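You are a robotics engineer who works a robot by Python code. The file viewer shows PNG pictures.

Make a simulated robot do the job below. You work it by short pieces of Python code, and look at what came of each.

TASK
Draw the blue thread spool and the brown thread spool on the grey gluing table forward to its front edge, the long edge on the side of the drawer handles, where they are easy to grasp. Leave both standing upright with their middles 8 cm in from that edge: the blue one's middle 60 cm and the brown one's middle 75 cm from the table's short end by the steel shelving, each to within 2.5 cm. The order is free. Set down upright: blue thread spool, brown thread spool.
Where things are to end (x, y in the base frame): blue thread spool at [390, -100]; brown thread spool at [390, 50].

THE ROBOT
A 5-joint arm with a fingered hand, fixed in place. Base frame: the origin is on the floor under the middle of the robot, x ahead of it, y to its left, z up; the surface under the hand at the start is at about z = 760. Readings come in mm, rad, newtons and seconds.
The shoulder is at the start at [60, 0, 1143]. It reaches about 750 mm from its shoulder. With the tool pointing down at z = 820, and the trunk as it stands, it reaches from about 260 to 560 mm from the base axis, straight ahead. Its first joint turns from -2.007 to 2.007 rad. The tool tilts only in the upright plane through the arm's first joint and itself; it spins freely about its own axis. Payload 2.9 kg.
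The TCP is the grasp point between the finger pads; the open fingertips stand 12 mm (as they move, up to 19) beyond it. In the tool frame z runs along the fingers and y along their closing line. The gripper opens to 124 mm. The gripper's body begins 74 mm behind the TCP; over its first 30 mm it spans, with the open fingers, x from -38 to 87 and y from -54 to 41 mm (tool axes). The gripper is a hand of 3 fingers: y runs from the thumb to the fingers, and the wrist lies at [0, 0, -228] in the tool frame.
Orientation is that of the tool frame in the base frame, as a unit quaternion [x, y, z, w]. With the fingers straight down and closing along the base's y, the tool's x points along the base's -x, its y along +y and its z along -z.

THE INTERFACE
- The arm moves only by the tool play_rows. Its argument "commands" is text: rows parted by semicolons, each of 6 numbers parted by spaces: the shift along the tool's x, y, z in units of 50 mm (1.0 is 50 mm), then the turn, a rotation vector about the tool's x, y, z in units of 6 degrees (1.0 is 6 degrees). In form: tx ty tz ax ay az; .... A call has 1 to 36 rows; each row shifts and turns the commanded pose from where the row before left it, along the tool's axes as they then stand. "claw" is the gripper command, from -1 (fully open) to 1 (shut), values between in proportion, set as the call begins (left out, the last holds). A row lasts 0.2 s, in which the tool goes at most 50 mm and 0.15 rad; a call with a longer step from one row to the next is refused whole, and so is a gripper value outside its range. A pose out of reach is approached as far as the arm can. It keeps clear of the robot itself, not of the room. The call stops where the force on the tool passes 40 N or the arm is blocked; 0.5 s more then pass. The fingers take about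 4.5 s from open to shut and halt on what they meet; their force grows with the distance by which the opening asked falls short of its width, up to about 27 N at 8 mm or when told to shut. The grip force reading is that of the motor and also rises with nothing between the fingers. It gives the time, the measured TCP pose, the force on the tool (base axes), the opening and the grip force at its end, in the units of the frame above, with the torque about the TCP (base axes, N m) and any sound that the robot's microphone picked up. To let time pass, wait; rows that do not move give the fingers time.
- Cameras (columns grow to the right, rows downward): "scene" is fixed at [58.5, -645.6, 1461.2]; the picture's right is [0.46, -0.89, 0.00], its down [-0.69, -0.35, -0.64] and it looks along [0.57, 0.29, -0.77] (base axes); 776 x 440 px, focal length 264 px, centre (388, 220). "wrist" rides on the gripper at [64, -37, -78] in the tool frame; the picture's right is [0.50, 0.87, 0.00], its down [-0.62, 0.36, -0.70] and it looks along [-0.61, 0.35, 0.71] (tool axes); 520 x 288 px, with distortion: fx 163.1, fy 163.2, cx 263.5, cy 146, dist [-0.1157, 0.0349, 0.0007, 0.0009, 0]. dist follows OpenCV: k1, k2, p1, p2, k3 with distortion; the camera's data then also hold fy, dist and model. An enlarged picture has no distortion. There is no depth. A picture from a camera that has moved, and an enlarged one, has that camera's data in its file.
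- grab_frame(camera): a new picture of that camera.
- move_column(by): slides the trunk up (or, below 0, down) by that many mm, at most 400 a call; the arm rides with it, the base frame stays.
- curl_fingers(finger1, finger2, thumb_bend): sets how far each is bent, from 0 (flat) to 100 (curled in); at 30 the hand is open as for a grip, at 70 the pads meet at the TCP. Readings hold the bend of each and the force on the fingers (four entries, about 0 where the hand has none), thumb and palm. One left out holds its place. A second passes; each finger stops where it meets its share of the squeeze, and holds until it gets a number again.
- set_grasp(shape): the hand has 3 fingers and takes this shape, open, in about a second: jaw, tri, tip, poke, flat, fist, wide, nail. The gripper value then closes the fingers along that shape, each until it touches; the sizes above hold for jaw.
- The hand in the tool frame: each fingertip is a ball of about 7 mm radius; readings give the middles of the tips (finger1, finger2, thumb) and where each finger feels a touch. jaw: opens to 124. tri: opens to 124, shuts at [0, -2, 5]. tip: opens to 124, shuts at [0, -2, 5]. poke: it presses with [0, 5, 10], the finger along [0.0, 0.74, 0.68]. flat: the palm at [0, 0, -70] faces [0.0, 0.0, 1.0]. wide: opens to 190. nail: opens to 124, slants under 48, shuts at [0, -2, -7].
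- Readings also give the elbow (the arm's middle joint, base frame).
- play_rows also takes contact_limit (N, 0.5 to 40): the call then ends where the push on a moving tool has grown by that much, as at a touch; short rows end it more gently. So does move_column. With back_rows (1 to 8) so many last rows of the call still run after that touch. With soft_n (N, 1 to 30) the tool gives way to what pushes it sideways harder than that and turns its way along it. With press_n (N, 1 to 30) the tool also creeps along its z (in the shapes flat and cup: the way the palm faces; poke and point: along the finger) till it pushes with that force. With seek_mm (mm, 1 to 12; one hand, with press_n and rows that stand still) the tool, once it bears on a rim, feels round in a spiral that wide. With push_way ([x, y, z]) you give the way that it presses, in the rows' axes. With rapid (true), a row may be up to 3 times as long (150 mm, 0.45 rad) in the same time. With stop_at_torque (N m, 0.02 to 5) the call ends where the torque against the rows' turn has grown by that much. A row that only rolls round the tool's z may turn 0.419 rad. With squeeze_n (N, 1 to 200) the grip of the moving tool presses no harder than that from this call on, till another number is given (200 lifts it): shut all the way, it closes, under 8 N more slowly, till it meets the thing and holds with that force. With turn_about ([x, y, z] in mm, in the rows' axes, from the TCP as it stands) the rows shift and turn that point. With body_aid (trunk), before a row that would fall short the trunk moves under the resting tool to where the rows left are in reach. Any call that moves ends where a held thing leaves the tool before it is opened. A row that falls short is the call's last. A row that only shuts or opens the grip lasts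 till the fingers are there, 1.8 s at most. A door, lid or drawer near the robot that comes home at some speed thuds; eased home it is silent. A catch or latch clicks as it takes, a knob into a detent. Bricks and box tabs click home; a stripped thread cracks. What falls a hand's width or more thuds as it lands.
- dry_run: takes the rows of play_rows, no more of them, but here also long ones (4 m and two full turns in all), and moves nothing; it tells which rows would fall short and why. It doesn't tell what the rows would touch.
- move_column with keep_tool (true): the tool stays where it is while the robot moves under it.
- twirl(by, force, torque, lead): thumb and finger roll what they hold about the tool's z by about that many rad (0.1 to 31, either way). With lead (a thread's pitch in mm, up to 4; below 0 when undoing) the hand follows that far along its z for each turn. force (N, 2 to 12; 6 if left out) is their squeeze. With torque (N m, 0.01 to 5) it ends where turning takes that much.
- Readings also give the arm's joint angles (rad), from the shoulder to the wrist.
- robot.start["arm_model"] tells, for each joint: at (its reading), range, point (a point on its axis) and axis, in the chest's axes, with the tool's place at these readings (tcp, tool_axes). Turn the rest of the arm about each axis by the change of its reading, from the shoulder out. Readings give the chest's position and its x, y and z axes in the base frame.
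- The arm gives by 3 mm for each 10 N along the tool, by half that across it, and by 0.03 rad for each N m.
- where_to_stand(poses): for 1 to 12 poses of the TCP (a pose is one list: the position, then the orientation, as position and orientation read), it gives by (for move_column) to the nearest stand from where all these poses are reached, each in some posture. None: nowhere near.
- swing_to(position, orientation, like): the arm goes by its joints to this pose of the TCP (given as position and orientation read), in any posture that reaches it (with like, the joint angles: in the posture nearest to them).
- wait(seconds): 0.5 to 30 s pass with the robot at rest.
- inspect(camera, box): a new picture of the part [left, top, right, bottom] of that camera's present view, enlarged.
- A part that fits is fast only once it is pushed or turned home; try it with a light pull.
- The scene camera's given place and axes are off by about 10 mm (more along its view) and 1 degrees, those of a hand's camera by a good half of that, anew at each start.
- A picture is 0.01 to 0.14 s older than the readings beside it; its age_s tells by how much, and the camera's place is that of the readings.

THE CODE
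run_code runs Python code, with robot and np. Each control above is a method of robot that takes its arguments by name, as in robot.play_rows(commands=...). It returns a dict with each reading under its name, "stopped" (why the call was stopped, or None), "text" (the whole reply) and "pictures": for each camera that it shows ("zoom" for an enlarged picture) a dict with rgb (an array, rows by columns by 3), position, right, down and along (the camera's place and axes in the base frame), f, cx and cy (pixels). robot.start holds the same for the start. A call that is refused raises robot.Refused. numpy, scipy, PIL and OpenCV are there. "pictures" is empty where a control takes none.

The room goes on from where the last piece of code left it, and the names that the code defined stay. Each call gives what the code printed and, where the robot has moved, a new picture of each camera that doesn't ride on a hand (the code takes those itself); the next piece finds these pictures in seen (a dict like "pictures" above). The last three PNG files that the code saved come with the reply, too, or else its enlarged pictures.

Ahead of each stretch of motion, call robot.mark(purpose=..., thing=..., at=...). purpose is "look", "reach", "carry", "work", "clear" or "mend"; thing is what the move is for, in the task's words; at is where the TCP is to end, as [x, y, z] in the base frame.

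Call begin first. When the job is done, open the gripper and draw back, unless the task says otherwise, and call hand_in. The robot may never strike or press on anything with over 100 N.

Request:
begin()

```text
The code runs in /workdir/runs/start0.
clock: 0.0
position: [374.9, 85.5, 1008.0]
orientation: [0.0, 1.0, -0.002, 0.001]
ft_force: [-0.7, 0.2, -0.6]
ft_torque: [-0.02, -0.01, -0.01]
finger_gap: 123.5
gripper_force: 0.1
shape: jaw
bend: [30.0, 30.0, 30.0]
finger forces: [0.0, 0.0, 0.0, 0.1, 0.0, 0.0]
fingertips: [[58.5, 34.1, 4.4], [-59.5, 34.0, 4.8], [-0.5, -69.5, 4.8]]
joint angles: [-0.26, 0.454, 0.0, 2.012, 0.0, 0.675, -1.311]
elbow: [212.6, 40.9, 1391.4]
trunk travel left (down, up): [-684.0, 306.0]
chest position: [0.4, 0.7, 1142.3]
chest axes: [[1.0, -0.0002, -0.0004], [0.0002, 1.0, -0.0014], [0.0004, 0.0014, 1.0]]
at 0 s; pictures: scene
```

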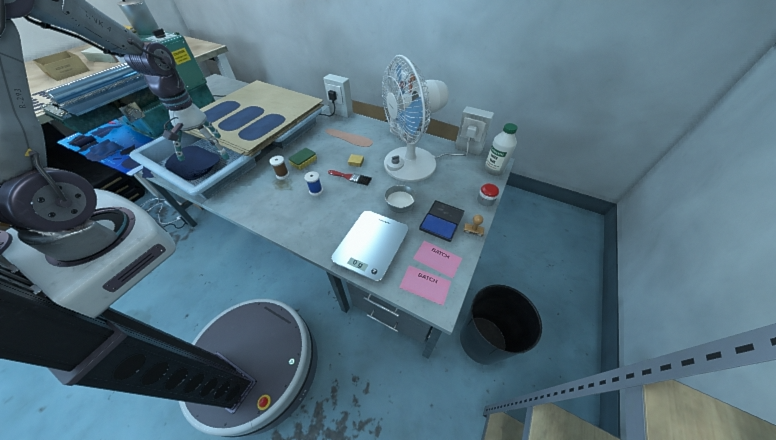

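```python
print(robot.start.keys())
print(robot.start['arm_model'])
from PIL import Image
r=robot.inspect(camera="scene", box=[250,135,350,215])
z=r['pictures']['zoom']; print({k:v for k,v in z.items() if k!='rgb'}, z['rgb'].shape)
Image.fromarray(z['rgb']).save('z1.png')
Z1=z
r=robot.grab_frame(camera="wrist")
w=r['pictures']['wrist']; print({k:v for k,v in w.items() if k!='rgb'})
W0=w
Image.fromarray(w['rgb']).resize((1040,576)).save('w0.png')
r=robot.inspect(camera="scene", box=[110,60,530,360])
z=r['pictures']['zoom']; print({k:v for k,v in z.items() if k!='rgb'}, z['rgb'].shape)
Image.fromarray(z['rgb']).save('z2.png'); Z2=z
```

```text
dict_keys(['stopped', 'text', 'clock', 'position', 'orientation', 'ft_force', 'ft_torque', 'finger_gap', 'gripper_force', 'shape', 'bend', 'finger forces', 'fingertips', 'joint angles', 'elbow', 'trunk travel left (down, up)', 'chest position', 'chest axes', 'pictures', 'arm_model'])
{'at': [-0.25953, 0.45413, 0.0, 2.01202, 0.0, 0.67527, -1.31109], 'range': [[-1.95477, 1.95477], [-0.31416, 2.70526], [0.0, 0.0], [0.03491, 2.56563], [0.0, 0.0], [-2.00713, 2.00713], [-3.00197, 3.00197]], 'point': [[59.5, -1.5, -99.9], [59.5, -1.7, 0.1], [96.8, 8.2, 79.4], [212.6, 38.7, 249.8], [281.2, 56.9, 214.0], [374.2, 81.8, 94.0], [374.2, 81.9, 24.0]], 'axis': [[0.0004, 0.0014, -1.0], [-0.2566, 0.9665, 0.0013], [0.0, 0.0, 0.0], [-0.2566, 0.9665, 0.0013], [0.0, 0.0, 0.0], [-0.2566, 0.9665, 0.0013], [0.0006, 0.0015, -1.0]], 'slides': [False, False, False, False, False, False, False], 'tcp': [374.3, 82.1, -134.1], 'tool_axes': [[-1.0, 0.0003, -0.0006], [0.0003, 1.0, 0.0015], [0.0006, 0.0015, -1.0]]}
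{'position': array([  58.5, -645.6, 1461.2]), 'right': array([ 0.4573, -0.8893,  0.    ]), 'down': array([-0.6863, -0.3529, -0.6359]), 'along': array([ 0.5655,  0.2908, -0.7717]), 'f': 1450.2, 'cx': 872.0, 'cy': 467.5, 'age_s': 0.09} (440, 776, 3)
{'position': array([ 310.9,   49. , 1087.6]), 'right': array([-4.991e-01,  8.666e-01, -8.000e-04]), 'down': array([0.6183, 0.3568, 0.7004]), 'along': array([ 0.6071,  0.349 , -0.7138]), 'f': 163.1, 'cx': 263.5, 'cy': 146.0, 'fy': 163.2, 'dist': array([-0.1157,  0.0349,  0.0007,  0.0009,  0.    ]), 'model': 'radial', 'age_s': 0.089}
{'position': array([  58.5, -645.6, 1461.2]), 'right': array([ 0.4573, -0.8893,  0.    ]), 'down': array([-0.6863, -0.3529, -0.6359]), 'along': array([ 0.5655,  0.2908, -0.7717]), 'f': 386.7, 'cx': 487.7, 'cy': 234.7, 'age_s': 0.09} (440, 776, 3)
at 0 s; pictures: z1.png, w0.png, z2.png
```

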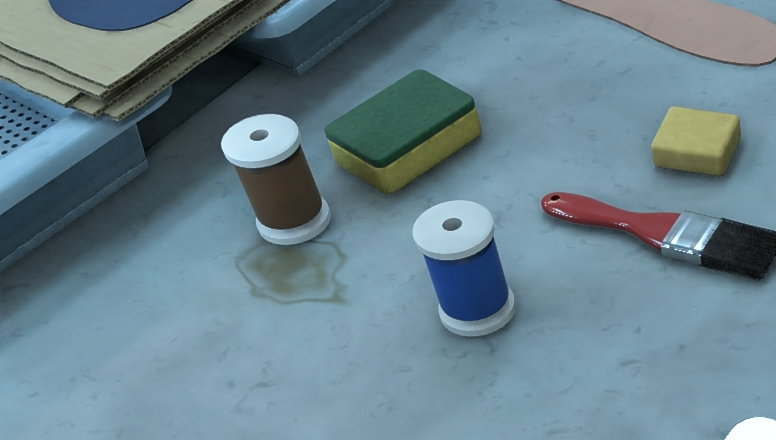

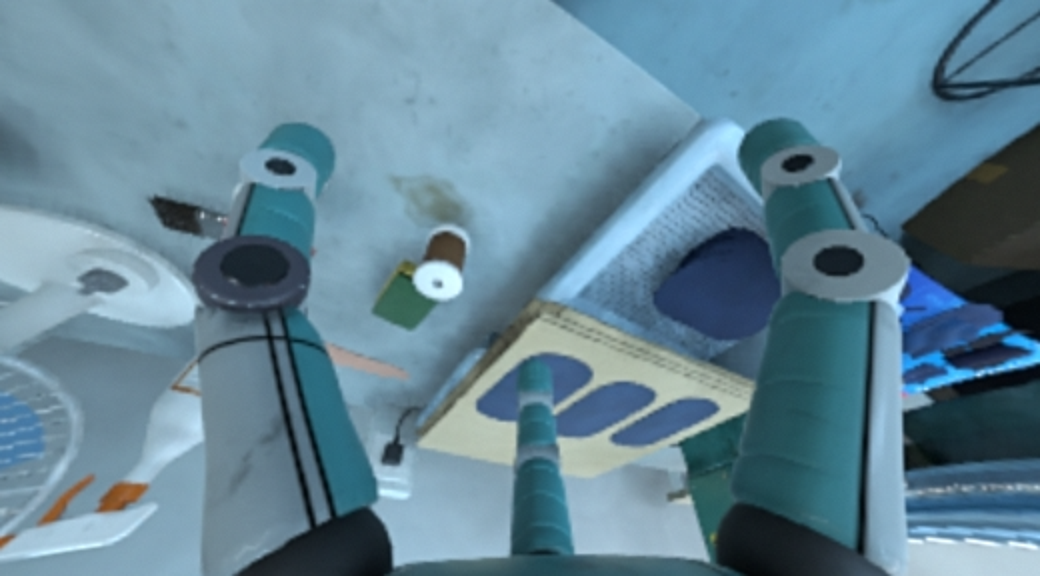

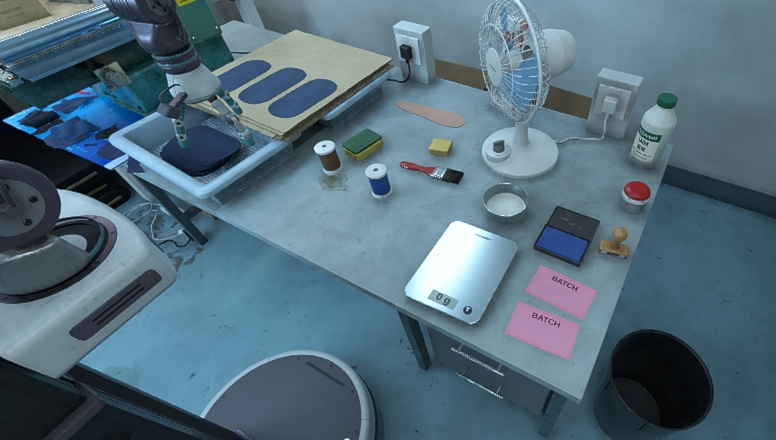

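```python
import cv2
from scipy.spatial.transform import Rotation as Rot
def ray(p,u,v):
    if 'dist' in p and p['dist'] is not None:
        K=np.array([[p['f'],0,p['cx']],[0,p.get('fy',p['f']),p['cy']],[0,0,1]])
        x,y=cv2.undistortPoints(np.array([[[u,v]]],float),K,np.array(p['dist']))[0,0]
    else:
        x=(u-p['cx'])/p['f'];y=(v-p['cy'])/p['f']
    d=x*np.array(p['right'])+y*np.array(p['down'])+np.array(p['along'])
    return np.array(p['position']),d/np.linalg.norm(d)
def onz(p,u,v,z):
    o,d=ray(p,u,v);return o+d*(z-o[2])/d[2]
def tri(*obs):
    A=np.zeros((3,3));b=np.zeros(3)
    for p,u,v in obs:
        o,d=ray(p,u,v);M=np.eye(3)-np.outer(d,d);A+=M;b+=M@o
    X=np.linalg.solve(A,b)
    return X,[np.linalg.norm(np.cross(X-ray(*q)[0],ray(*q)[1])) for q in obs]
np.set_printoptions(precision=1,suppress=True)
print('brown base',onz(Z1,294,220,762),'blue base',onz(Z1,477,309,762))
for z in (815,820,825,830,835):print(z,onz(Z1,259,135,z),onz(Z1,452,224,z))
print('diam',np.linalg.norm(onz(Z1,221,143,825)-onz(Z1,299,131,825)),np.linalg.norm(onz(Z1,413,231,825)-onz(Z1,494,221,825)))
print(tri((Z1,259,135),(W0,218.5,142)))
print('edge',onz(Z2,581,403,760),onz(Z2,400,310,760),onz(Z2,220,216,760),onz(Z2,672,147,760))
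print('edge wrist',onz(W0,276,0,760),onz(W0,349,58,760))
r=robot.inspect(camera="wrist", box=[170,80,270,170])
W0z=r['pictures']['zoom'];Image.fromarray(W0z['rgb']).save('w0z.png')
r=robot.inspect(camera="scene", box=[262,148,332,200])
Z3=r['pictures']['zoom'];Image.fromarray(Z3['rgb']).save('z3.png')
```

```text
brown base [586.   98.2 762. ] blue base [572.2 -76.4 762. ]
815 [605.2 126.3 815. ] [591.4 -55.1 815. ]
820 [601.  120.3 820. ] [587.2 -59.7 820. ]
825 [596.8 114.3 825. ] [583.1 -64.2 825. ]
830 [592.5 108.3 830. ] [579.  -68.8 830. ]
835 [588.3 102.4 835. ] [574.9 -73.4 835. ]
diam 52.72934378046262 52.49589797209229
(array([569.2,  84. , 842.8]), [np.float64(9.630599308875667), np.float64(9.630599308875643)])
edge [ 310.7 -697.3  760. ] [ 315.4 -313.8  760. ] [325.5 228.4 760. ] [1107.9 -704.8  760. ]
edge wrist [302.6  66.2 760. ] [303.4 233.  760. ]
at 0 s; pictures: w0z.png, z3.png
```

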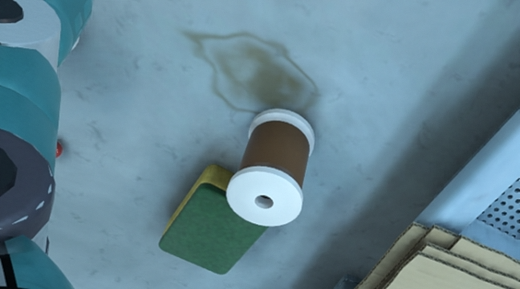

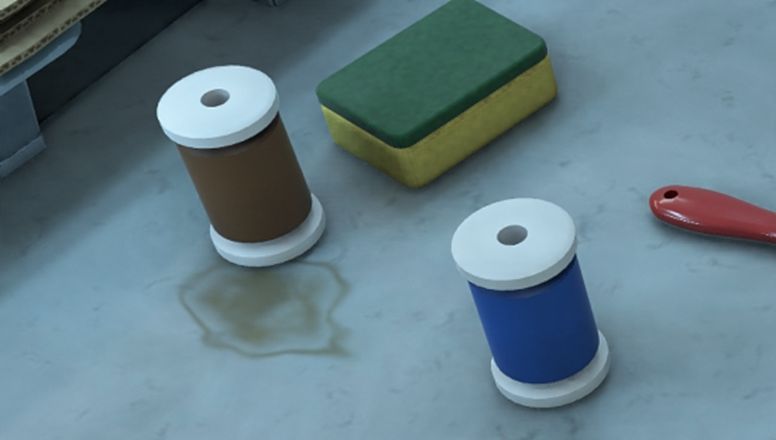

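```python
print({k:v for k,v in W0z.items() if k!='rgb'})
for z in (825,830,835,840):print(z,onz(W0z,264,201,z), np.linalg.norm(onz(W0z,227,192,z)-onz(W0z,303,203,z)))
print(onz(W0z,281,138,765))
r=robot.inspect(camera="scene", box=[150,90,250,170])
Z4=r['pictures']['zoom'];Image.fromarray(Z4['rgb']).save('z4.png')
def proj(p,X):
    d=np.array(X,float)-np.array(p['position']);z=d@p['along'];x=d@p['right']/z;y=d@p['down']/z
    if 'dist' in p:
        k1,k2,p1,p2,k3=p['dist'];r2=x*x+y*y;s=1+k1*r2+k2*r2*r2
        x,y=x*s+2*p1*x*y+p2*(r2+2*x*x),y*s+p1*(r2+2*y*y)+2*p2*x*y
    return np.array([p['cx']+p['f']*x,p['cy']+p.get('fy',p['f'])*y])
R0=Rot.from_quat(robot.start['orientation']);P0=np.array(robot.start['position'])
im=Z4['rgb'].copy()
for t in robot.start['fingertips']:
    X=P0+R0.apply(t);q=proj(Z4,X);print(X,q,proj(W0,X)*2)
    cv2.circle(im,tuple(int(a) for a in q),4,(255,0,0),1)
Image.fromarray(im).save('z4.png')
r=robot.inspect(camera="scene", box=[380,260,520,345])
Z5=r['pictures']['zoom'];Image.fromarray(Z5['rgb']).save('z5.png')
r=robot.inspect(camera="scene", box=[170,160,370,290])
Z6=r['pictures']['zoom'];Image.fromarray(Z6['rgb']).save('z6.png')
```

```text
{'position': array([ 310.9,   49. , 1087.6]), 'right': array([-0.5,  0.9, -0. ]), 'down': array([0.6, 0.4, 0.7]), 'along': array([ 0.6,  0.3, -0.7]), 'f': 497.0, 'cx': 400.7, 'cy': 212.8, 'age_s': 0.089}
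825 [573.3  85.7 825. ] 53.67213219056169
830 [568.3  85.  830. ] 52.65019517246265
835 [563.3  84.3 835. ] 51.628258154363635
840 [558.3  83.6 840. ] 50.606321136264576
[560.7  83.1 765. ]
[ 316.4  119.6 1003.3] [291.6 401.8] [732.2 185.4]
[ 434.4  119.5 1003.2] [486.8 279.6] [526.  377.9]
[ 375.4   16.  1003.5] [534.8 395.1] [314.5 184.2]
at 0 s; pictures: z4.png, z5.png, z6.png
```

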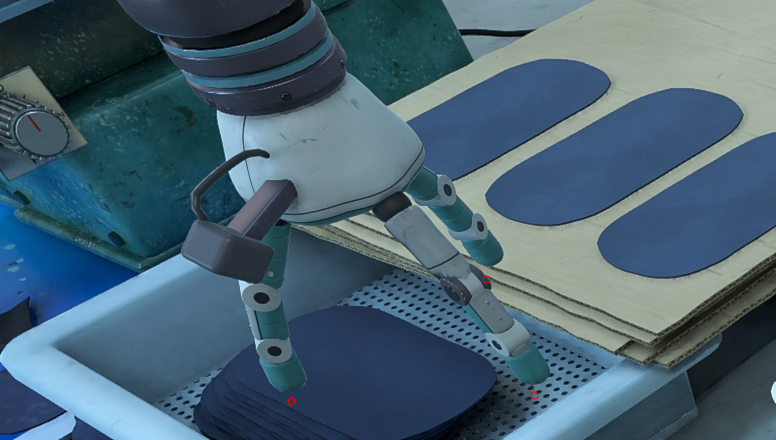

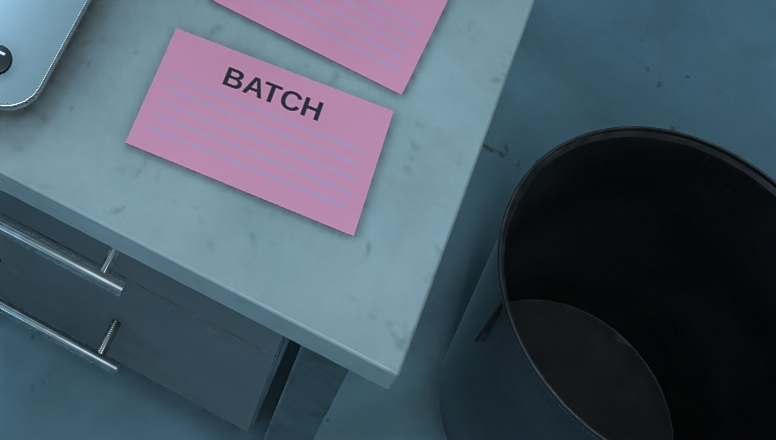

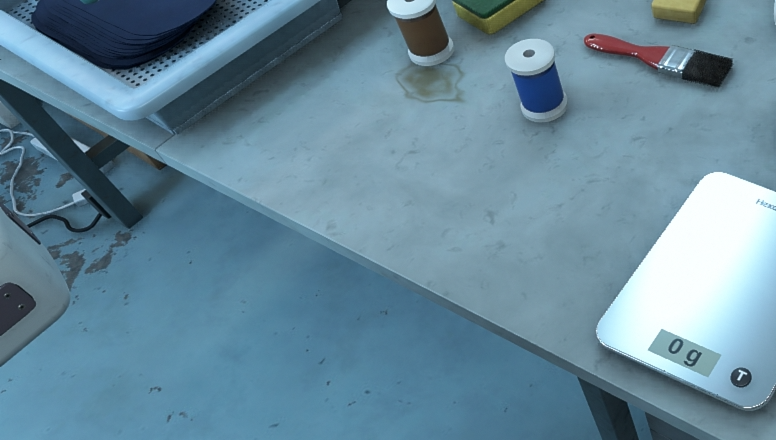

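```python
from scipy.optimize import least_squares
def corr(p,dr,dp):
    # dr, dp in camera axes
    B=np.array([p['right'],p['down'],p['along']]).T
    B2=B@Rot.from_rotvec(dr).as_matrix()
    q=dict(p);q['right'],q['down'],q['along']=B2.T;q['position']=np.array(p['position'])+B@dp
    return q
tips0=[P0+R0.apply(t) for t in robot.start['fingertips']]
def res(x):
    sr,sp,wr,wp=x[0:3],x[3:6],x[6:9],x[9:12];br,bl,H,zt=x[12:14],x[14:16],x[16],x[17]
    S=lambda p:corr(p,sr,sp);W=lambda p:corr(p,wr,wp)
    r=list(sr/0.012)+list(sp/[7,7,12])+list(wr/0.008)+list(wp/4)+[(zt-760)/3]
    for X,uv in zip(tips0,[(289,379),(487,255),(531,372)]): r+=list((proj(S(Z4),X)-uv)/5)
    r+=list((proj(S(Z3),[*br,zt+H])-(215,98))/2)+list((proj(S(Z3),[*bl,zt+H])-(512,235))/2)
    r+=list((proj(S(Z3),[*br,zt+4])-(268,223))/4)+list((proj(S(Z3),[*bl,zt+4])-(550,359))/4)
    r+=list((proj(W(W0z),[*br,zt+H])-(264,201))/1.5)+list((proj(W(W0z),[*br,zt+4])-(281,138))/3)
    c=onz(S(Z5),398,373,zt);r+=[(c[0]-310)/2,(c[1]+700)/2]
    r+=[(onz(S(Z6),157,148,zt)[0]-310)/3,(onz(S(Z6),400,281,zt)[0]-310)/3]
    r+=[(onz(W(W0),276,0,zt)[0]-310)/3,(onz(W(W0),349,58,zt)[0]-310)/3]
    return np.array(r)
x0=np.r_[np.zeros(12),570,88,565,-85,70,760]
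s=least_squares(res,x0,x_scale=np.r_[[.01]*3,[5]*3,[.01]*3,[5]*9]);np.set_printoptions(precision=3)
print(s.x);print(s.fun);print(np.sqrt(np.diag(np.linalg.inv(s.jac.T@s.jac))))
CAL=s.x
S=lambda p:corr(p,CAL[0:3],CAL[3:6]);W=lambda p:corr(p,CAL[6:9],CAL[9:12])
print('sponge',[onz(S(Z3),*uv,790) for uv in [(317,92),(400,147),(547,50)]],onz(S(Z3),412,187,760))
print('tray',onz(S(Z6),175,133,760),onz(S(Z6),340,18,760), 'card',tri((S(Z1),113,120),(W(W0z),415,225)))
print('scale',onz(S(Z6),597,330,775),onz(S(Z6),712,173,775))
```

```text
[ -0.013  -0.005  -0.005   3.545   0.219   2.181  -0.004  -0.003  -0.001
  -2.411   2.043   2.572 567.146  83.182 555.991 -87.773  76.206 761.127]
[-1.045 -0.397 -0.423  0.506  0.031  0.182 -0.551 -0.343 -0.077 -0.603
  0.511  0.643  0.376  0.33  -0.46  -0.171 -0.063  0.537 -0.207  0.14
 -0.063  0.073 -0.061 -0.335  0.056 -0.155  0.125 -0.145 -0.104  0.285
  0.166  0.232 -0.042  1.9   -1.126 -0.573 -0.212]
[0.006 0.006 0.003 4.983 4.896 2.981 0.007 0.007 0.008 2.953 2.727 2.824
 2.56  3.159 2.356 2.489 1.515 2.545]
sponge [array([631.245,  99.269, 790.   ]), array([617.9  ,  38.359, 790.   ]), array([707.352,  22.449, 790.   ])] [622.498  45.05  760.   ]
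tray [339.863 239.806 760.   ] [562.604 223.688 760.   ] card (array([536.228, 186.936, 835.042]), [np.float64(0.9091534567716094), np.float64(0.9091534567717588)])
scale [ 342.917 -310.739  775.   ] [ 547.396 -307.472  775.   ]
at 0 s; pictures: none, as the robot has not moved
```

```python
from scipy.interpolate import CubicSpline, PchipInterpolator
Rdown=Rot.from_quat([0,1,0,0]);AX=np.array([60.,0.])
def az(p):return np.arctan2(p[1]-AX[1],p[0]-AX[0])
def ori(p,tilt,spin):
    return Rot.from_euler('z',az(p))*Rot.from_euler('y',-np.radians(tilt))*Rot.from_euler('z',np.radians(spin))*Rdown
def bez(ctrl,n=200):
    t=np.linspace(0,1,n)[:,None];pts=[np.tile(np.array(c,float),(n,1)) for c in ctrl]
    while len(pts)>1: pts=[a*(1-t)+b*t for a,b in zip(pts,pts[1:])]
    return pts[0]
def plan(st,ctrl,tilt,spin,n):
    c=bez([st['p']]+list(ctrl));L=np.r_[0,np.cumsum(np.linalg.norm(np.diff(c,axis=0),axis=1))]
    rows=[];p=np.array(st['p'],float);R=st['R'];pts=[]
    for i in range(1,n+1):
        u=(1-np.cos(np.pi*i/n))/2
        q=np.array([np.interp(u*L[-1],L,c[:,k]) for k in range(3)])
        Rq=ori(q,st['tilt']+(tilt-st['tilt'])*u,st['spin']+(spin-st['spin'])*u)
        rows.append(np.r_[R.inv().apply(q-p)/50,np.degrees((R.inv()*Rq).as_rotvec())/6]);p,R=q,Rq;pts.append(q)
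    return rows,dict(p=p,R=R,tilt=tilt,spin=spin),np.array(pts)
def txt(rows):return '; '.join(' '.join('%.5f'%v for v in r) for r in rows)
def show(r):
    for k in ['stopped','clock','position','orientation','ft_force','ft_torque','finger_gap','gripper_force','bend','finger forces','fingertips','joint angles','chest position']:
        print(k,r.get(k))
ST=dict(p=P0,R=R0,tilt=0.,spin=-np.degrees(az(P0)))
BR=np.array([567.,83.]);BL=np.array([556.,-88.])
spin_br=-np.degrees(az(BR))
rows1,S1,pts=plan(ST,[[530,82,990],[559.5,82,885]],6,spin_br,10);print(pts)
rows2,S2,_=plan(S1,[[567,83,812]],6,spin_br,6)
rows3,S3,_=plan(S2,[[567,83,870],[390,50,870],[390,50,815]],6,spin_br,12)
print(robot.dry_run(commands=txt(rows1+rows2+rows3))['text'])
```

```text
[[ 380.646   85.371 1007.297]
 [ 397.264   84.999 1004.843]
 [ 422.902   84.435  999.634]
 [ 454.471   83.761  990.179]
 [ 487.667   83.086  974.98 ]
 [ 517.318   82.534  953.728]
 [ 539.058   82.188  929.028]
 [ 551.854   82.039  906.24 ]
 [ 557.834   82.003  890.545]
 [ 559.5     82.     885.   ]]
every row is in reach
fingertips at the last pose, as now bent (base frame): [[332.0, 84.0, 805.0], [449.0, 83.0, 817.0], [389.0, -20.0, 809.0]]
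at 0 s; pictures: scene
```

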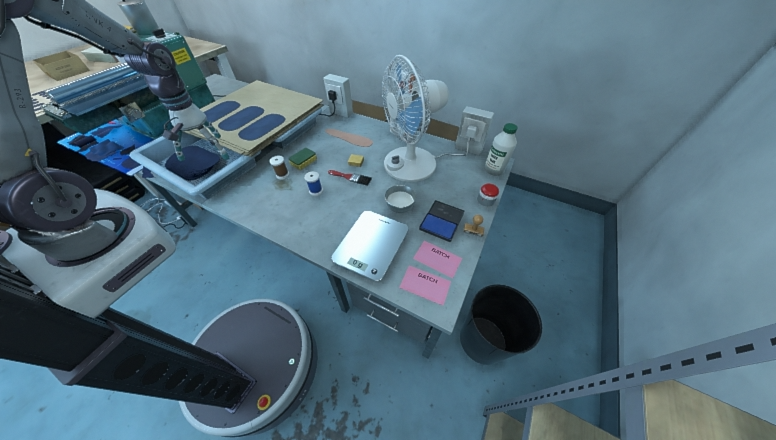

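```python
robot.mark(purpose="reach",thing="brown thread spool",at=[567,83,812])
r=robot.play_rows(commands=txt(rows1),claw=-0.5);show(r);ST=S1;print(ST['p'],ST['R'].as_quat());RA=r
W1=robot.grab_frame(camera="wrist")['pictures']['wrist'];Image.fromarray(W1['rgb']).resize((1040,576)).save('w1.png')
W1z=robot.inspect(camera="wrist",box=[190,40,340,150])['pictures']['zoom']
def draw(p,pc,xy,zs=(761,837),rad=25.5,sc=2):
    im=cv2.resize(p['rgb'],None,fx=sc,fy=sc,interpolation=cv2.INTER_CUBIC)
    for z in zs:
        for a in np.linspace(0,2*np.pi,36):
            q=proj(pc,[xy[0]+rad*np.cos(a),xy[1]+rad*np.sin(a),z])*sc;cv2.circle(im,(int(q[0]),int(q[1])),1,(255,0,0),-1)
        q=proj(pc,[*xy,z])*sc;cv2.circle(im,(int(q[0]),int(q[1])),2,(255,0,0),-1)
    return Image.fromarray(im)
draw(W1z,W(W1z),BR).save('w1z.png')
```

```text
stopped None
clock 3.1
position [558.1, 80.6, 884.1]
orientation [-0.001, 0.999, 0.007, 0.049]
ft_force [0.2, 0.5, -0.8]
ft_torque [0.01, 0.02, -0.03]
finger_gap 92.7
gripper_force 0.1
bend [40.0, 40.0, 41.0]
finger forces [0.0, 0.0, 0.0, 0.1, 0.0, 0.0]
fingertips [[45.8, 25.7, 4.3], [-45.9, 25.9, 5.1], [0.1, -53.1, 5.8]]
joint angles [-0.159, 1.168, 0.0, 1.082, 0.0, 0.789, -1.414]
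chest position [1.0, 1.8, 1142.0]
[559.5  82.  885. ] [-0.     0.999  0.008  0.052]
at 3 s; pictures: scene, w1.png, w1z.png
```

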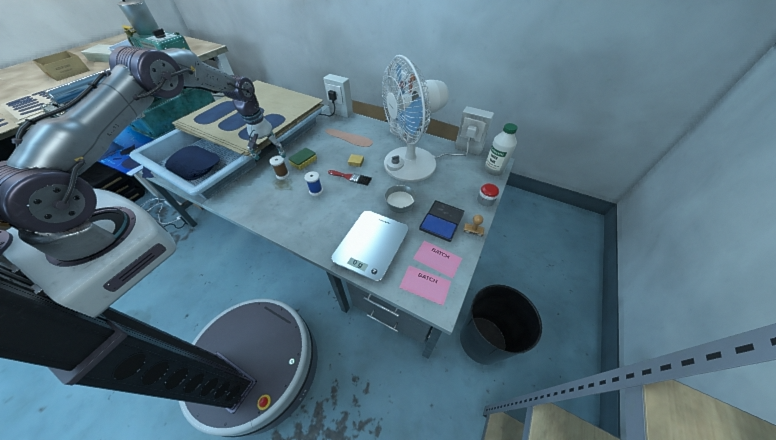

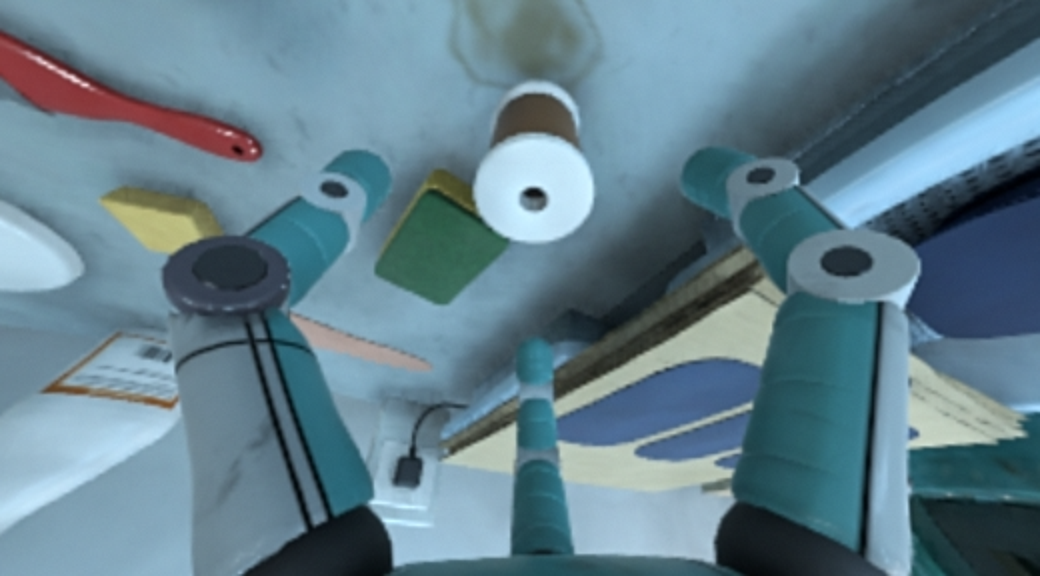

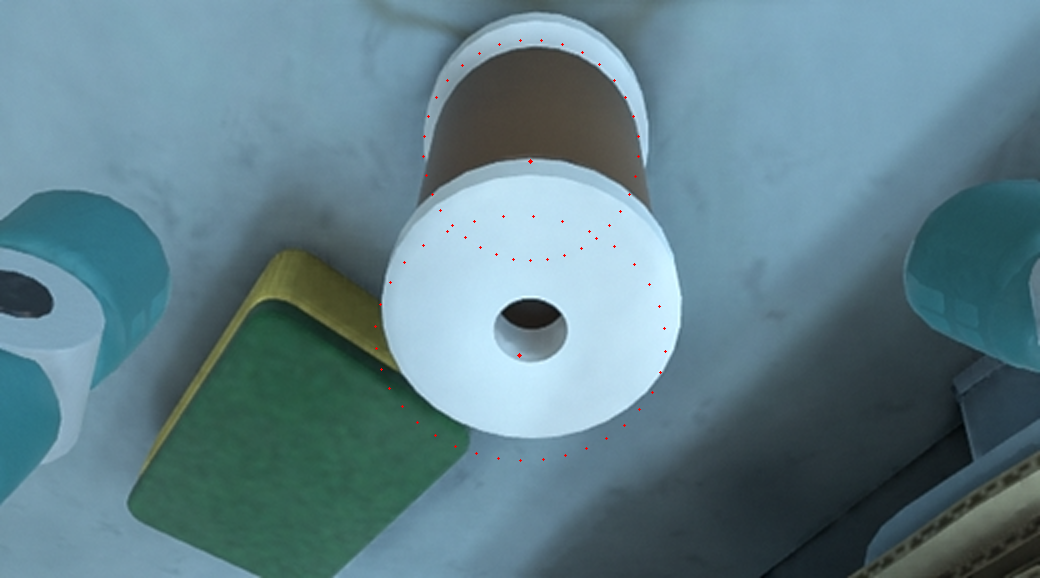

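```python
R1=Rot.from_quat(RA['orientation']);P1=np.array(RA['position'])
tips1=[P1+R1.apply(t) for t in RA['fingertips']]
def res2(x):
    r=list(res(x[:18]));rad=x[18]
    Wc=lambda p:corr(p,x[6:9],x[9:12]);Sc=lambda p:corr(p,x[0:3],x[3:6]);br,bl,H,zt=x[12:14],x[14:16],x[16],x[17]
    r+=list((proj(Wc(W1z),[*br,zt+H])-(265.5,165))/2)
    for uv in [(537,174),(530,437),(382,305),(681,305)]:
        r+=[(np.linalg.norm(onz(Wc(W1z),uv[0]/2,uv[1]/2,zt+H)[:2]-br)-rad)/0.7]
    r+=[(np.linalg.norm(onz(Wc(W1z),270,6,zt+1)[:2]-br)-rad)/0.7]
    for uv in [(423,135),(649,135)]:
        r+=[(np.linalg.norm(onz(Wc(W1z),uv[0]/2,uv[1]/2,zt+7)[:2]-br)-rad)/0.7]
    for uv in [(157,112),(278,88)]: r+=[(np.linalg.norm(onz(Sc(Z3),*uv,zt+H)[:2]-br)-rad)/0.7]
    for uv in [(451,246),(576,228)]: r+=[(np.linalg.norm(onz(Sc(Z3),*uv,zt+H)[:2]-bl)-rad)/0.7]
    q=[proj(Wc(W1),t)*2 for t in tips1]
    r+=[((q[0][0]+q[2][0])/2-536.5)/3,(q[1][0]-535)/3]
    return np.array(r)
s=least_squares(res2,np.r_[CAL,25.5],x_scale=np.r_[[.01]*3,[5]*3,[.01]*3,[5]*10])
print(s.x);print(s.fun);print(np.sqrt(np.diag(np.linalg.inv(s.jac.T@s.jac))))
CAL=s.x
print([proj(W(W1),t)*2 for t in tips1])
Z7=robot.inspect(camera="scene", box=[230,115,340,200])['pictures']['zoom']
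im=np.array(draw(Z7,S(Z7),CAL[12:14],zs=(CAL[17],CAL[17]+CAL[16]),sc=1))
for t in tips1: cv2.circle(im,tuple(int(a) for a in proj(S(Z7),t)),3,(255,0,0),1)
Image.fromarray(im).save('z7.png')
```

```text
[ -0.017  -0.007  -0.006   4.446  -2.647   3.515   0.008  -0.001   0.007
  -4.199   5.756   6.199 564.713  82.183 554.299 -87.838  76.127 760.704
  25.482]
[-1.403 -0.62  -0.468  0.635 -0.378  0.293  1.008 -0.152  0.918 -1.05
  1.439  1.55   0.235  0.614 -0.711  0.076 -0.459  0.775 -0.468  0.784
  0.266  0.534 -0.064  0.096  0.139  0.173  0.024 -0.037 -1.141  0.266
 -0.223  0.261  0.363  1.212 -1.547 -0.292  0.326 -0.269 -0.884  0.428
 -1.005 -0.336 -0.008  0.319  0.156  0.065 -0.308  0.861 -0.354  0.183
  0.552 -0.258]
[0.006 0.005 0.003 4.765 4.694 2.868 0.004 0.004 0.006 0.856 1.959 2.082
 1.698 1.441 1.814 1.601 1.323 2.157 0.315]
[array([702.935, 181.611]), array([534.227, 352.393]), array([373.375, 181.586])]
at 3 s; pictures: z7.png
```

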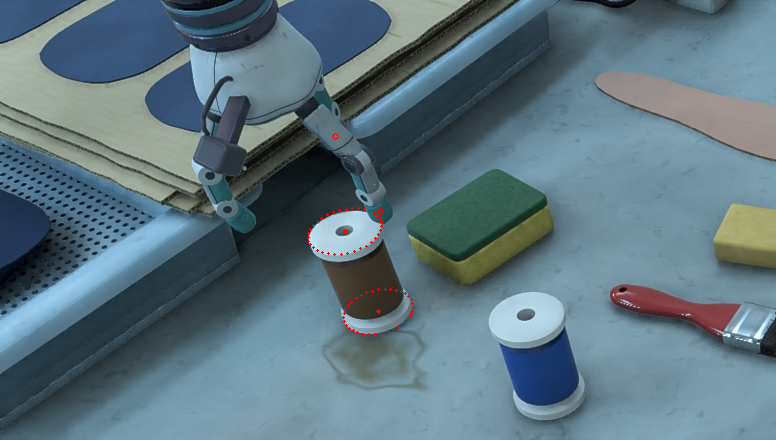

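```python
BR=CAL[12:14].copy();BL=CAL[14:16].copy()
rows,S2,_=plan(ST,[[565.3,83.2,811]],6,spin_br,6)
r=robot.play_rows(commands=txt(rows));show(r);ST=S2
if r['stopped'] is None and max(r['finger forces'])<1 and np.linalg.norm(np.array(r['position'][:2])-BR)<4:
    r=robot.play_rows(commands="0 0 0 0 0 0; 0 0 0 0 0 0",claw=1,squeeze_n=12);show(r)
RG=r;print(r['text'])
W2=robot.grab_frame(camera="wrist")['pictures']['wrist'];Image.fromarray(W2['rgb']).resize((1040,576)).save('w2.png')
Z8=robot.inspect(camera="scene", box=[230,115,340,200])['pictures']['zoom']
draw(Z8,S(Z8),BR,sc=1).save('z8.png')
```

```text
stopped stopped in row 6: the force on the tool passed its limit at 44 N (the readings are from after the stop); the commanded pose is now the measured one
clock 5.3
position [561.9, 87.0, 852.6]
orientation [-0.002, 0.999, 0.005, 0.034]
ft_force [-1.0, -0.1, 5.1]
ft_torque [0.13, 0.21, 0.01]
finger_gap 91.9
gripper_force 0.1
bend [41.0, 41.0, 41.0]
finger forces [4.5, 0.0, 0.0, 0.0, 0.0, 0.0]
fingertips [[44.2, 26.0, 5.5], [-45.0, 26.3, 5.1], [-0.3, -51.3, 5.0]]
joint angles [-0.168, 1.3, 0.0, 0.909, 0.0, 0.862, -1.407]
chest position [-0.2, 1.7, 1142.5]
clock: 5.3
position: [561.9, 87.0, 852.6]
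orientation: [-0.002, 0.999, 0.005, 0.034]
ft_force: [-1.0, -0.1, 5.1]
ft_torque: [0.13, 0.21, 0.01]
finger_gap: 91.9
gripper_force: 0.1
shape: jaw
bend: [41.0, 41.0, 41.0]
finger forces: [4.5, 0.0, 0.0, 0.0, 0.0, 0.0]
fingertips: [[44.2, 26.0, 5.5], [-45.0, 26.3, 5.1], [-0.3, -51.3, 5.0]]
touch: [[48.8, 23.6, 13.5], -, -]
joint angles: [-0.168, 1.3, 0.0, 0.909, 0.0, 0.862, -1.407]
elbow: [348.3, 48.2, 1190.8]
joints allow a turn about the tool's z of: [4.363, -1.571]
trunk travel left (down, up): [-685.0, 305.0]
chest position: [-0.2, 1.7, 1142.5]
chest axes: [[1.0, 0.0, -0.0005], [0.0, 1.0, -0.0012], [0.0005, 0.0012, 1.0]]
stops so far: 1, the hardest at 44 N
stopped in row 6: the force on the tool passed its limit at 44 N (the readings are from after the stop); the commanded pose is now the measured one
at 6 s; hardest force stop 44 N; pictures: scene, w2.png, z8.png
```

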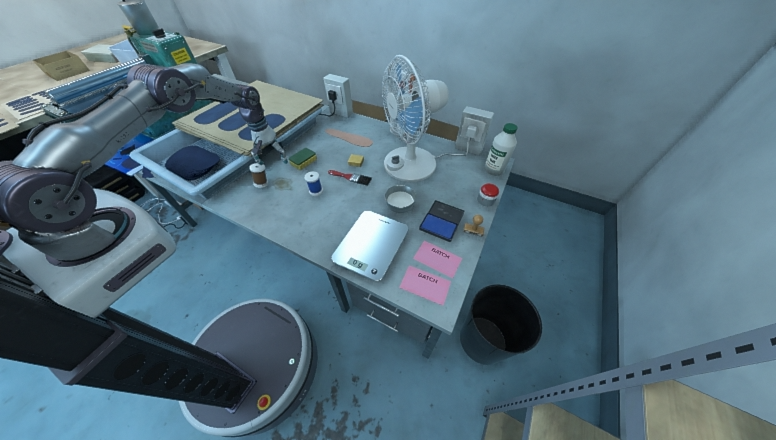

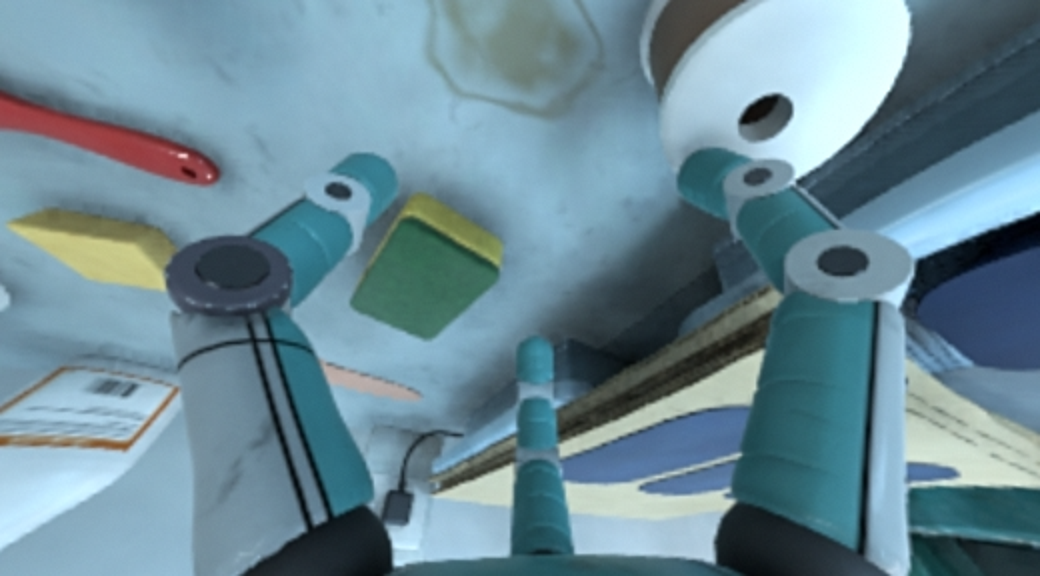

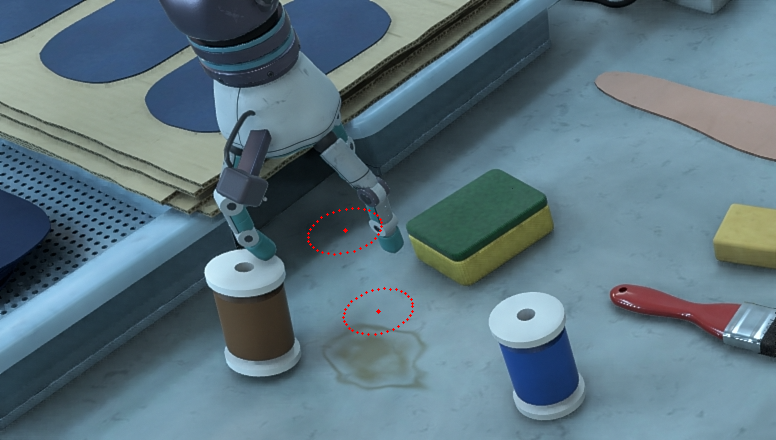

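```python
ZT=CAL[17];H=CAL[16]
print('scene top',onz(S(Z8),244,267,ZT+H),'base',onz(S(Z8),262,354,ZT+4))
print('wrist top',onz(W(W2),383,58,ZT+H))
print('blue',onz(S(Z8),525,314,ZT+H))
Z9=robot.inspect(camera="scene", box=[235,145,305,200])['pictures']['zoom']
B2=onz(S(Z8),244,267,ZT+H)[:2]
draw(Z9,S(Z9),B2,sc=1).save('z9.png')
W2z=robot.inspect(camera="wrist",box=[300,0,480,120])['pictures']['zoom']
draw(W2z,W(W2z),B2).save('w2z.png')
Z10=robot.inspect(camera="scene", box=[110,60,530,360])['pictures']['zoom'];Image.fromarray(Z10['rgb']).save('z10.png')
```

```text
scene top [502.101 117.572 836.83 ] base [486.74  122.455 764.704]
wrist top [496.743 116.068 836.83 ]
blue [554.171 -86.504 836.83 ]
at 6 s; pictures: z9.png, w2z.png, z10.png
```

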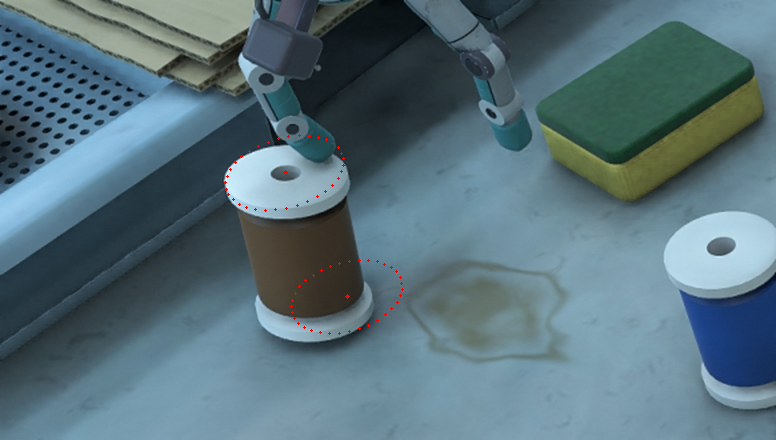

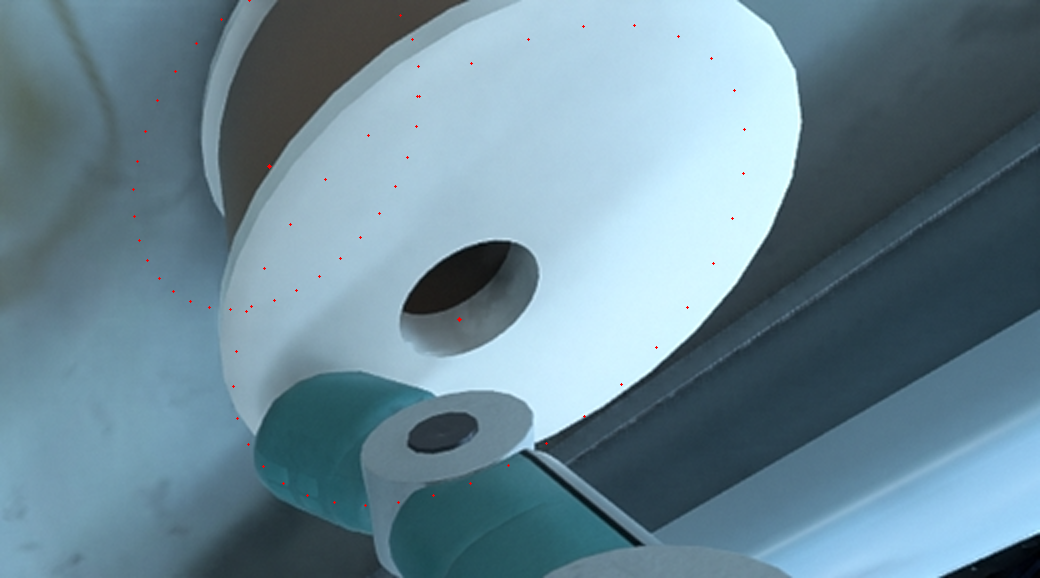

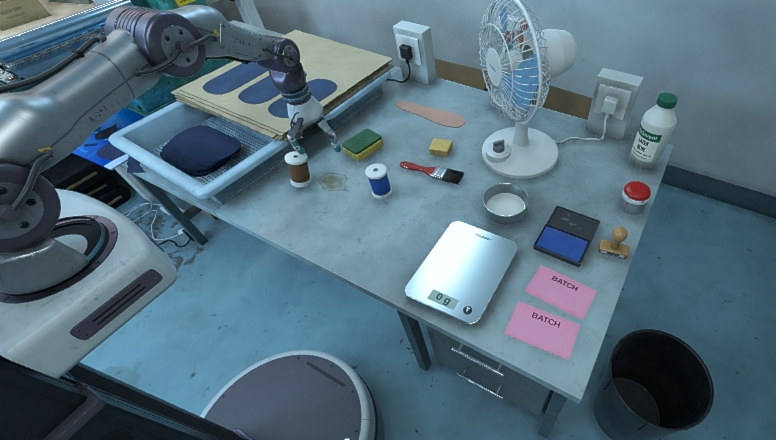

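```python
def state(r):
    p=np.array(r['position'],float);R=Rot.from_quat(r['orientation'])
    M=Rot.from_euler('z',-az(p))*R*Rdown.inv()
    a=M.as_euler('YXZ',degrees=True)
    return dict(p=p,R=R,tilt=-a[0],spin=a[2])
ST=state(RG);print(ST)
pre=[];p=ST['p'].copy()
for d in [(-2,.6,.6),(-3,.9,.8),(-3,.9,1.5),(-2,.6,4)]:
    pre.append(np.r_[ST['R'].inv().apply(d)/50,0,0,0]);p=p+d
Sx=dict(ST,p=p)
B2=np.array([486.,120.]);spin_br=-np.degrees(az(B2))
rows,S1,pts=plan(Sx,[[p[0]-2,p[1],885],[520,108,884],[487,121,880]],0,spin_br,7);print(pts)
robot.mark(purpose="mend",thing="brown thread spool",at=[486,120,880])
r=robot.play_rows(commands=txt(pre+rows),claw=-0.5);show(r);RA=r
ST=S1 if r['stopped'] is None else state(r)
W3=robot.grab_frame(camera="wrist")['pictures']['wrist'];Image.fromarray(W3['rgb']).resize((1040,576)).save('w3.png')
W3z=robot.inspect(camera="wrist",box=[190,30,340,140])['pictures']['zoom']
draw(W3z,W(W3z),B2).save('w3z.png')
Z11=robot.inspect(camera="scene", box=[210,115,330,205])['pictures']['zoom']
draw(Z11,S(Z11),B2,sc=1).save('z11.png')
```

```text
{'p': array([561.9,  87. , 852.6]), 'R': Rotation.from_matrix(array([[-0.998, -0.004,  0.068],
                            [-0.004,  1.   ,  0.01 ],
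                            [-0.068,  0.01 , -0.998]])), 'tilt': np.float64(3.9393013432654786), 'spin': np.float64(-9.601396866660941)}
[[551.298  90.168 863.57 ]
 [546.173  92.692 873.409]
 [532.944  99.656 880.389]
 [516.504 107.937 882.152]
 [501.385 114.966 881.504]
 [490.803 119.475 880.448]
 [487.    121.    880.   ]]
stopped None
clock 8.0
position [489.0, 118.1, 880.7]
orientation [0.002, 1.0, 0.0, 0.005]
ft_force [0.5, -0.1, -0.5]
ft_torque [-0.01, 0.0, 0.01]
finger_gap 92.5
gripper_force 0.0
bend [40.0, 40.0, 41.0]
finger forces [0.0, 0.1, 0.1, 0.1, 0.0, 0.0]
fingertips [[45.8, 27.0, 5.1], [-46.2, 25.5, 4.9], [0.2, -52.9, 4.3]]
joint angles [-0.267, 1.045, 0.0, 1.398, 0.0, 0.684, -1.3]
chest position [0.7, 1.8, 1142.2]
at 8 s; pictures: scene, w3.png, w3z.png, z11.png
```

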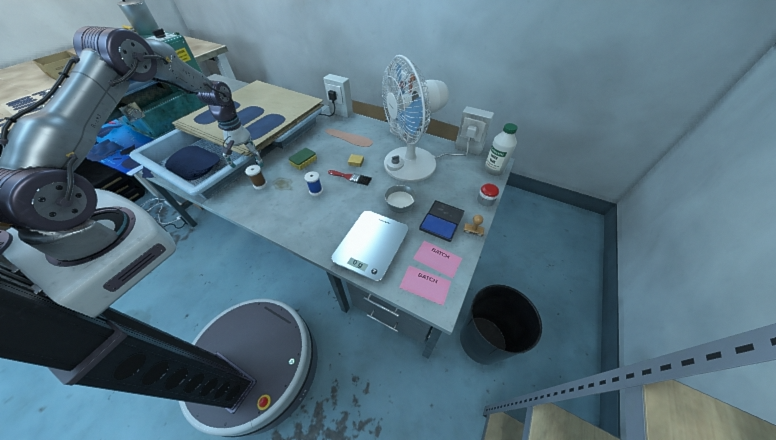

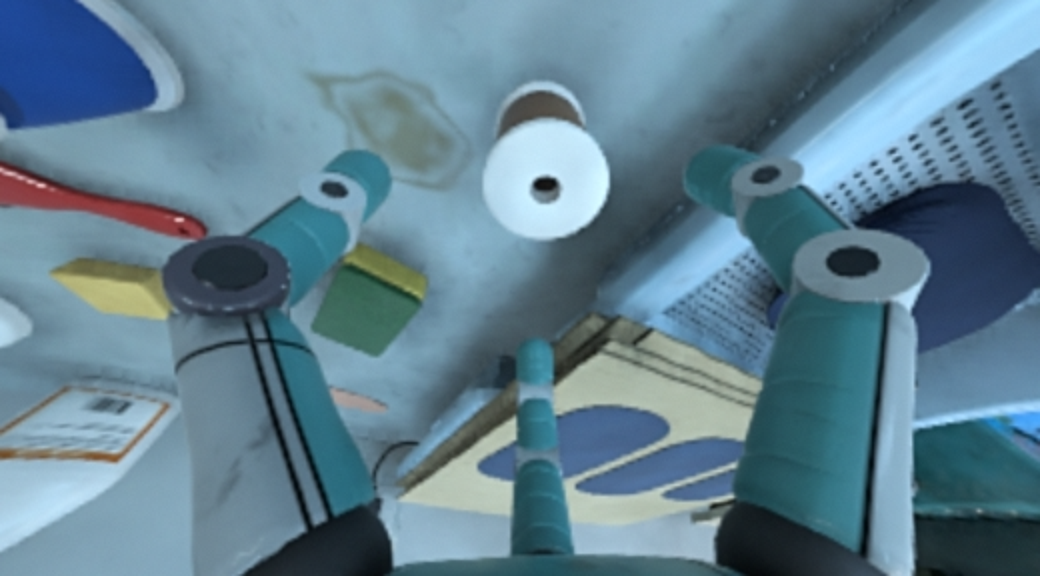

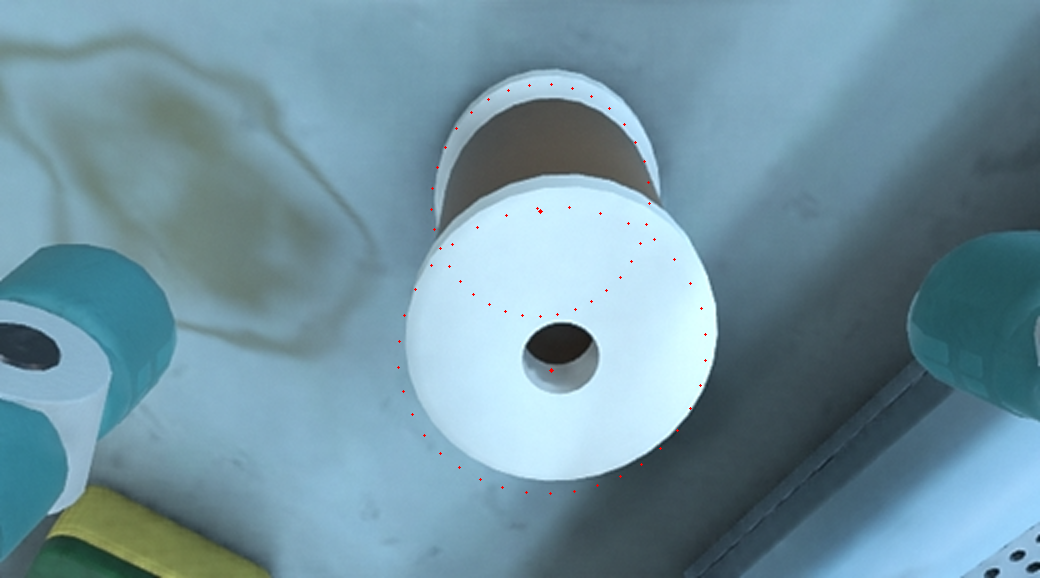

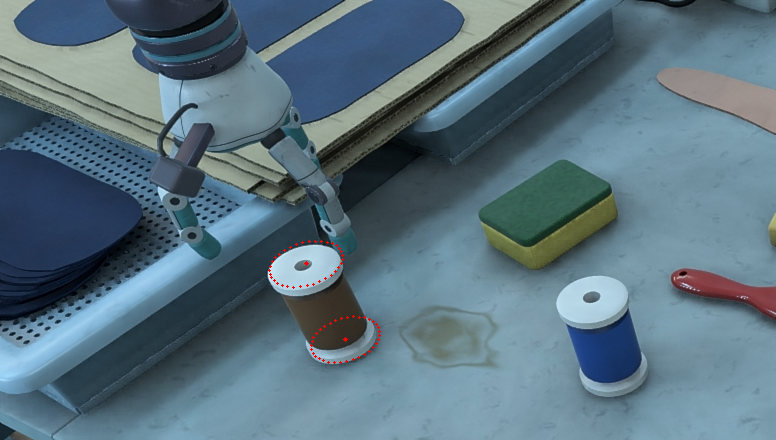

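```python
print(onz(W(W3z),280.5,178.5,ZT+H),onz(S(Z11),303,265,ZT+H))
print('card corner',tri((S(Z11),290,205),(W(W3),597/2,315/2)))
print('tray rim',[onz(S(Z11),*uv,z) for uv in [(20,393),(250,250)] for z in (810,825)],[onz(W(W3),uv[0]/2,uv[1]/2,z) for uv in [(598,290),(850,60)] for z in (810,825)])
Z12=robot.inspect(camera="scene", box=[210,115,330,205])['pictures']['zoom']
print(np.abs(cv2.GaussianBlur(Z12['rgb'],(9,9),0).astype(int)-cv2.GaussianBlur(Z11['rgb'],(9,9),0)).max())
```

```text
[483.305 120.166 836.83 ] [483.915 121.469 836.83 ]
card corner (array([533.033, 185.236, 835.774]), [np.float64(1.538957642146356), np.float64(1.5389576421462632)])
tray rim [array([310.959, 228.902, 810.   ]), array([305.269, 208.68 , 825.   ]), array([495.883, 203.962, 810.   ]), array([485.927, 184.316, 825.   ])] [array([536.891, 193.568, 810.   ]), array([526.382, 182.348, 825.   ]), array([384.482, 202.602, 810.   ]), array([389.364, 190.469, 825.   ])]
2
at 8 s; pictures: 029_zoom.png
```

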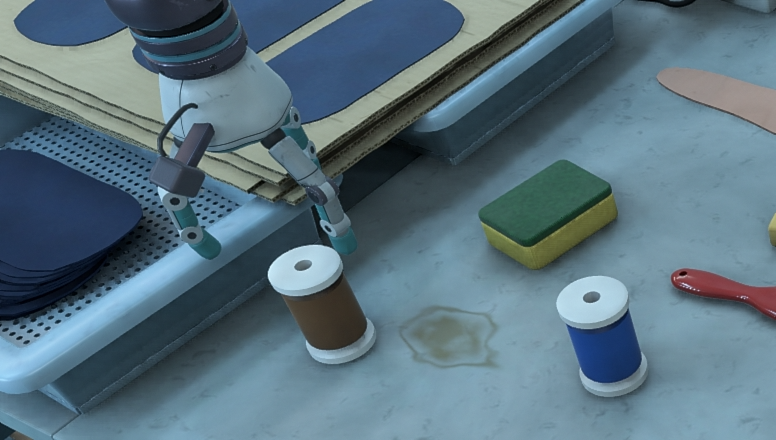

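```python
B2=np.array([483.5,120.5])
off=np.array(RA['position'])-ST['p']
tg=np.r_[B2,811]-off
rows,S2,pts=plan(ST,[[tg[0],tg[1],860],tg],0,spin_br,5)
robot.mark(purpose="reach",thing="brown thread spool",at=[483.5,120.5,811])
r=robot.play_rows(commands=txt(rows),contact_limit=6);show(r);RB=r
ST=S2 if r['stopped'] is None else state(r)
W4=robot.grab_frame(camera="wrist")['pictures']['wrist'];draw(W4,W(W4),B2).save('w4.png')
Z13=robot.inspect(camera="scene", box=[210,115,330,205])['pictures']['zoom']
draw(Z13,S(Z13),B2,sc=1).save('z13.png')
```

```text
stopped None
clock 11.2
position [484.2, 120.9, 810.2]
orientation [-0.003, 1.0, 0.0, 0.004]
ft_force [1.1, -0.4, -0.1]
ft_torque [0.0, -0.01, -0.03]
finger_gap 92.5
gripper_force 0.1
bend [40.0, 40.0, 41.0]
finger forces [0.0, 0.1, 0.0, 0.0, 0.0, 0.0]
fingertips [[45.8, 27.0, 5.1], [-46.2, 25.5, 4.9], [0.2, -52.9, 4.3]]
joint angles [-0.276, 1.225, 0.0, 1.347, 0.0, 0.559, -1.3]
chest position [0.9, 1.8, 1142.2]
at 11 s; pictures: scene, w4.png, z13.png
```

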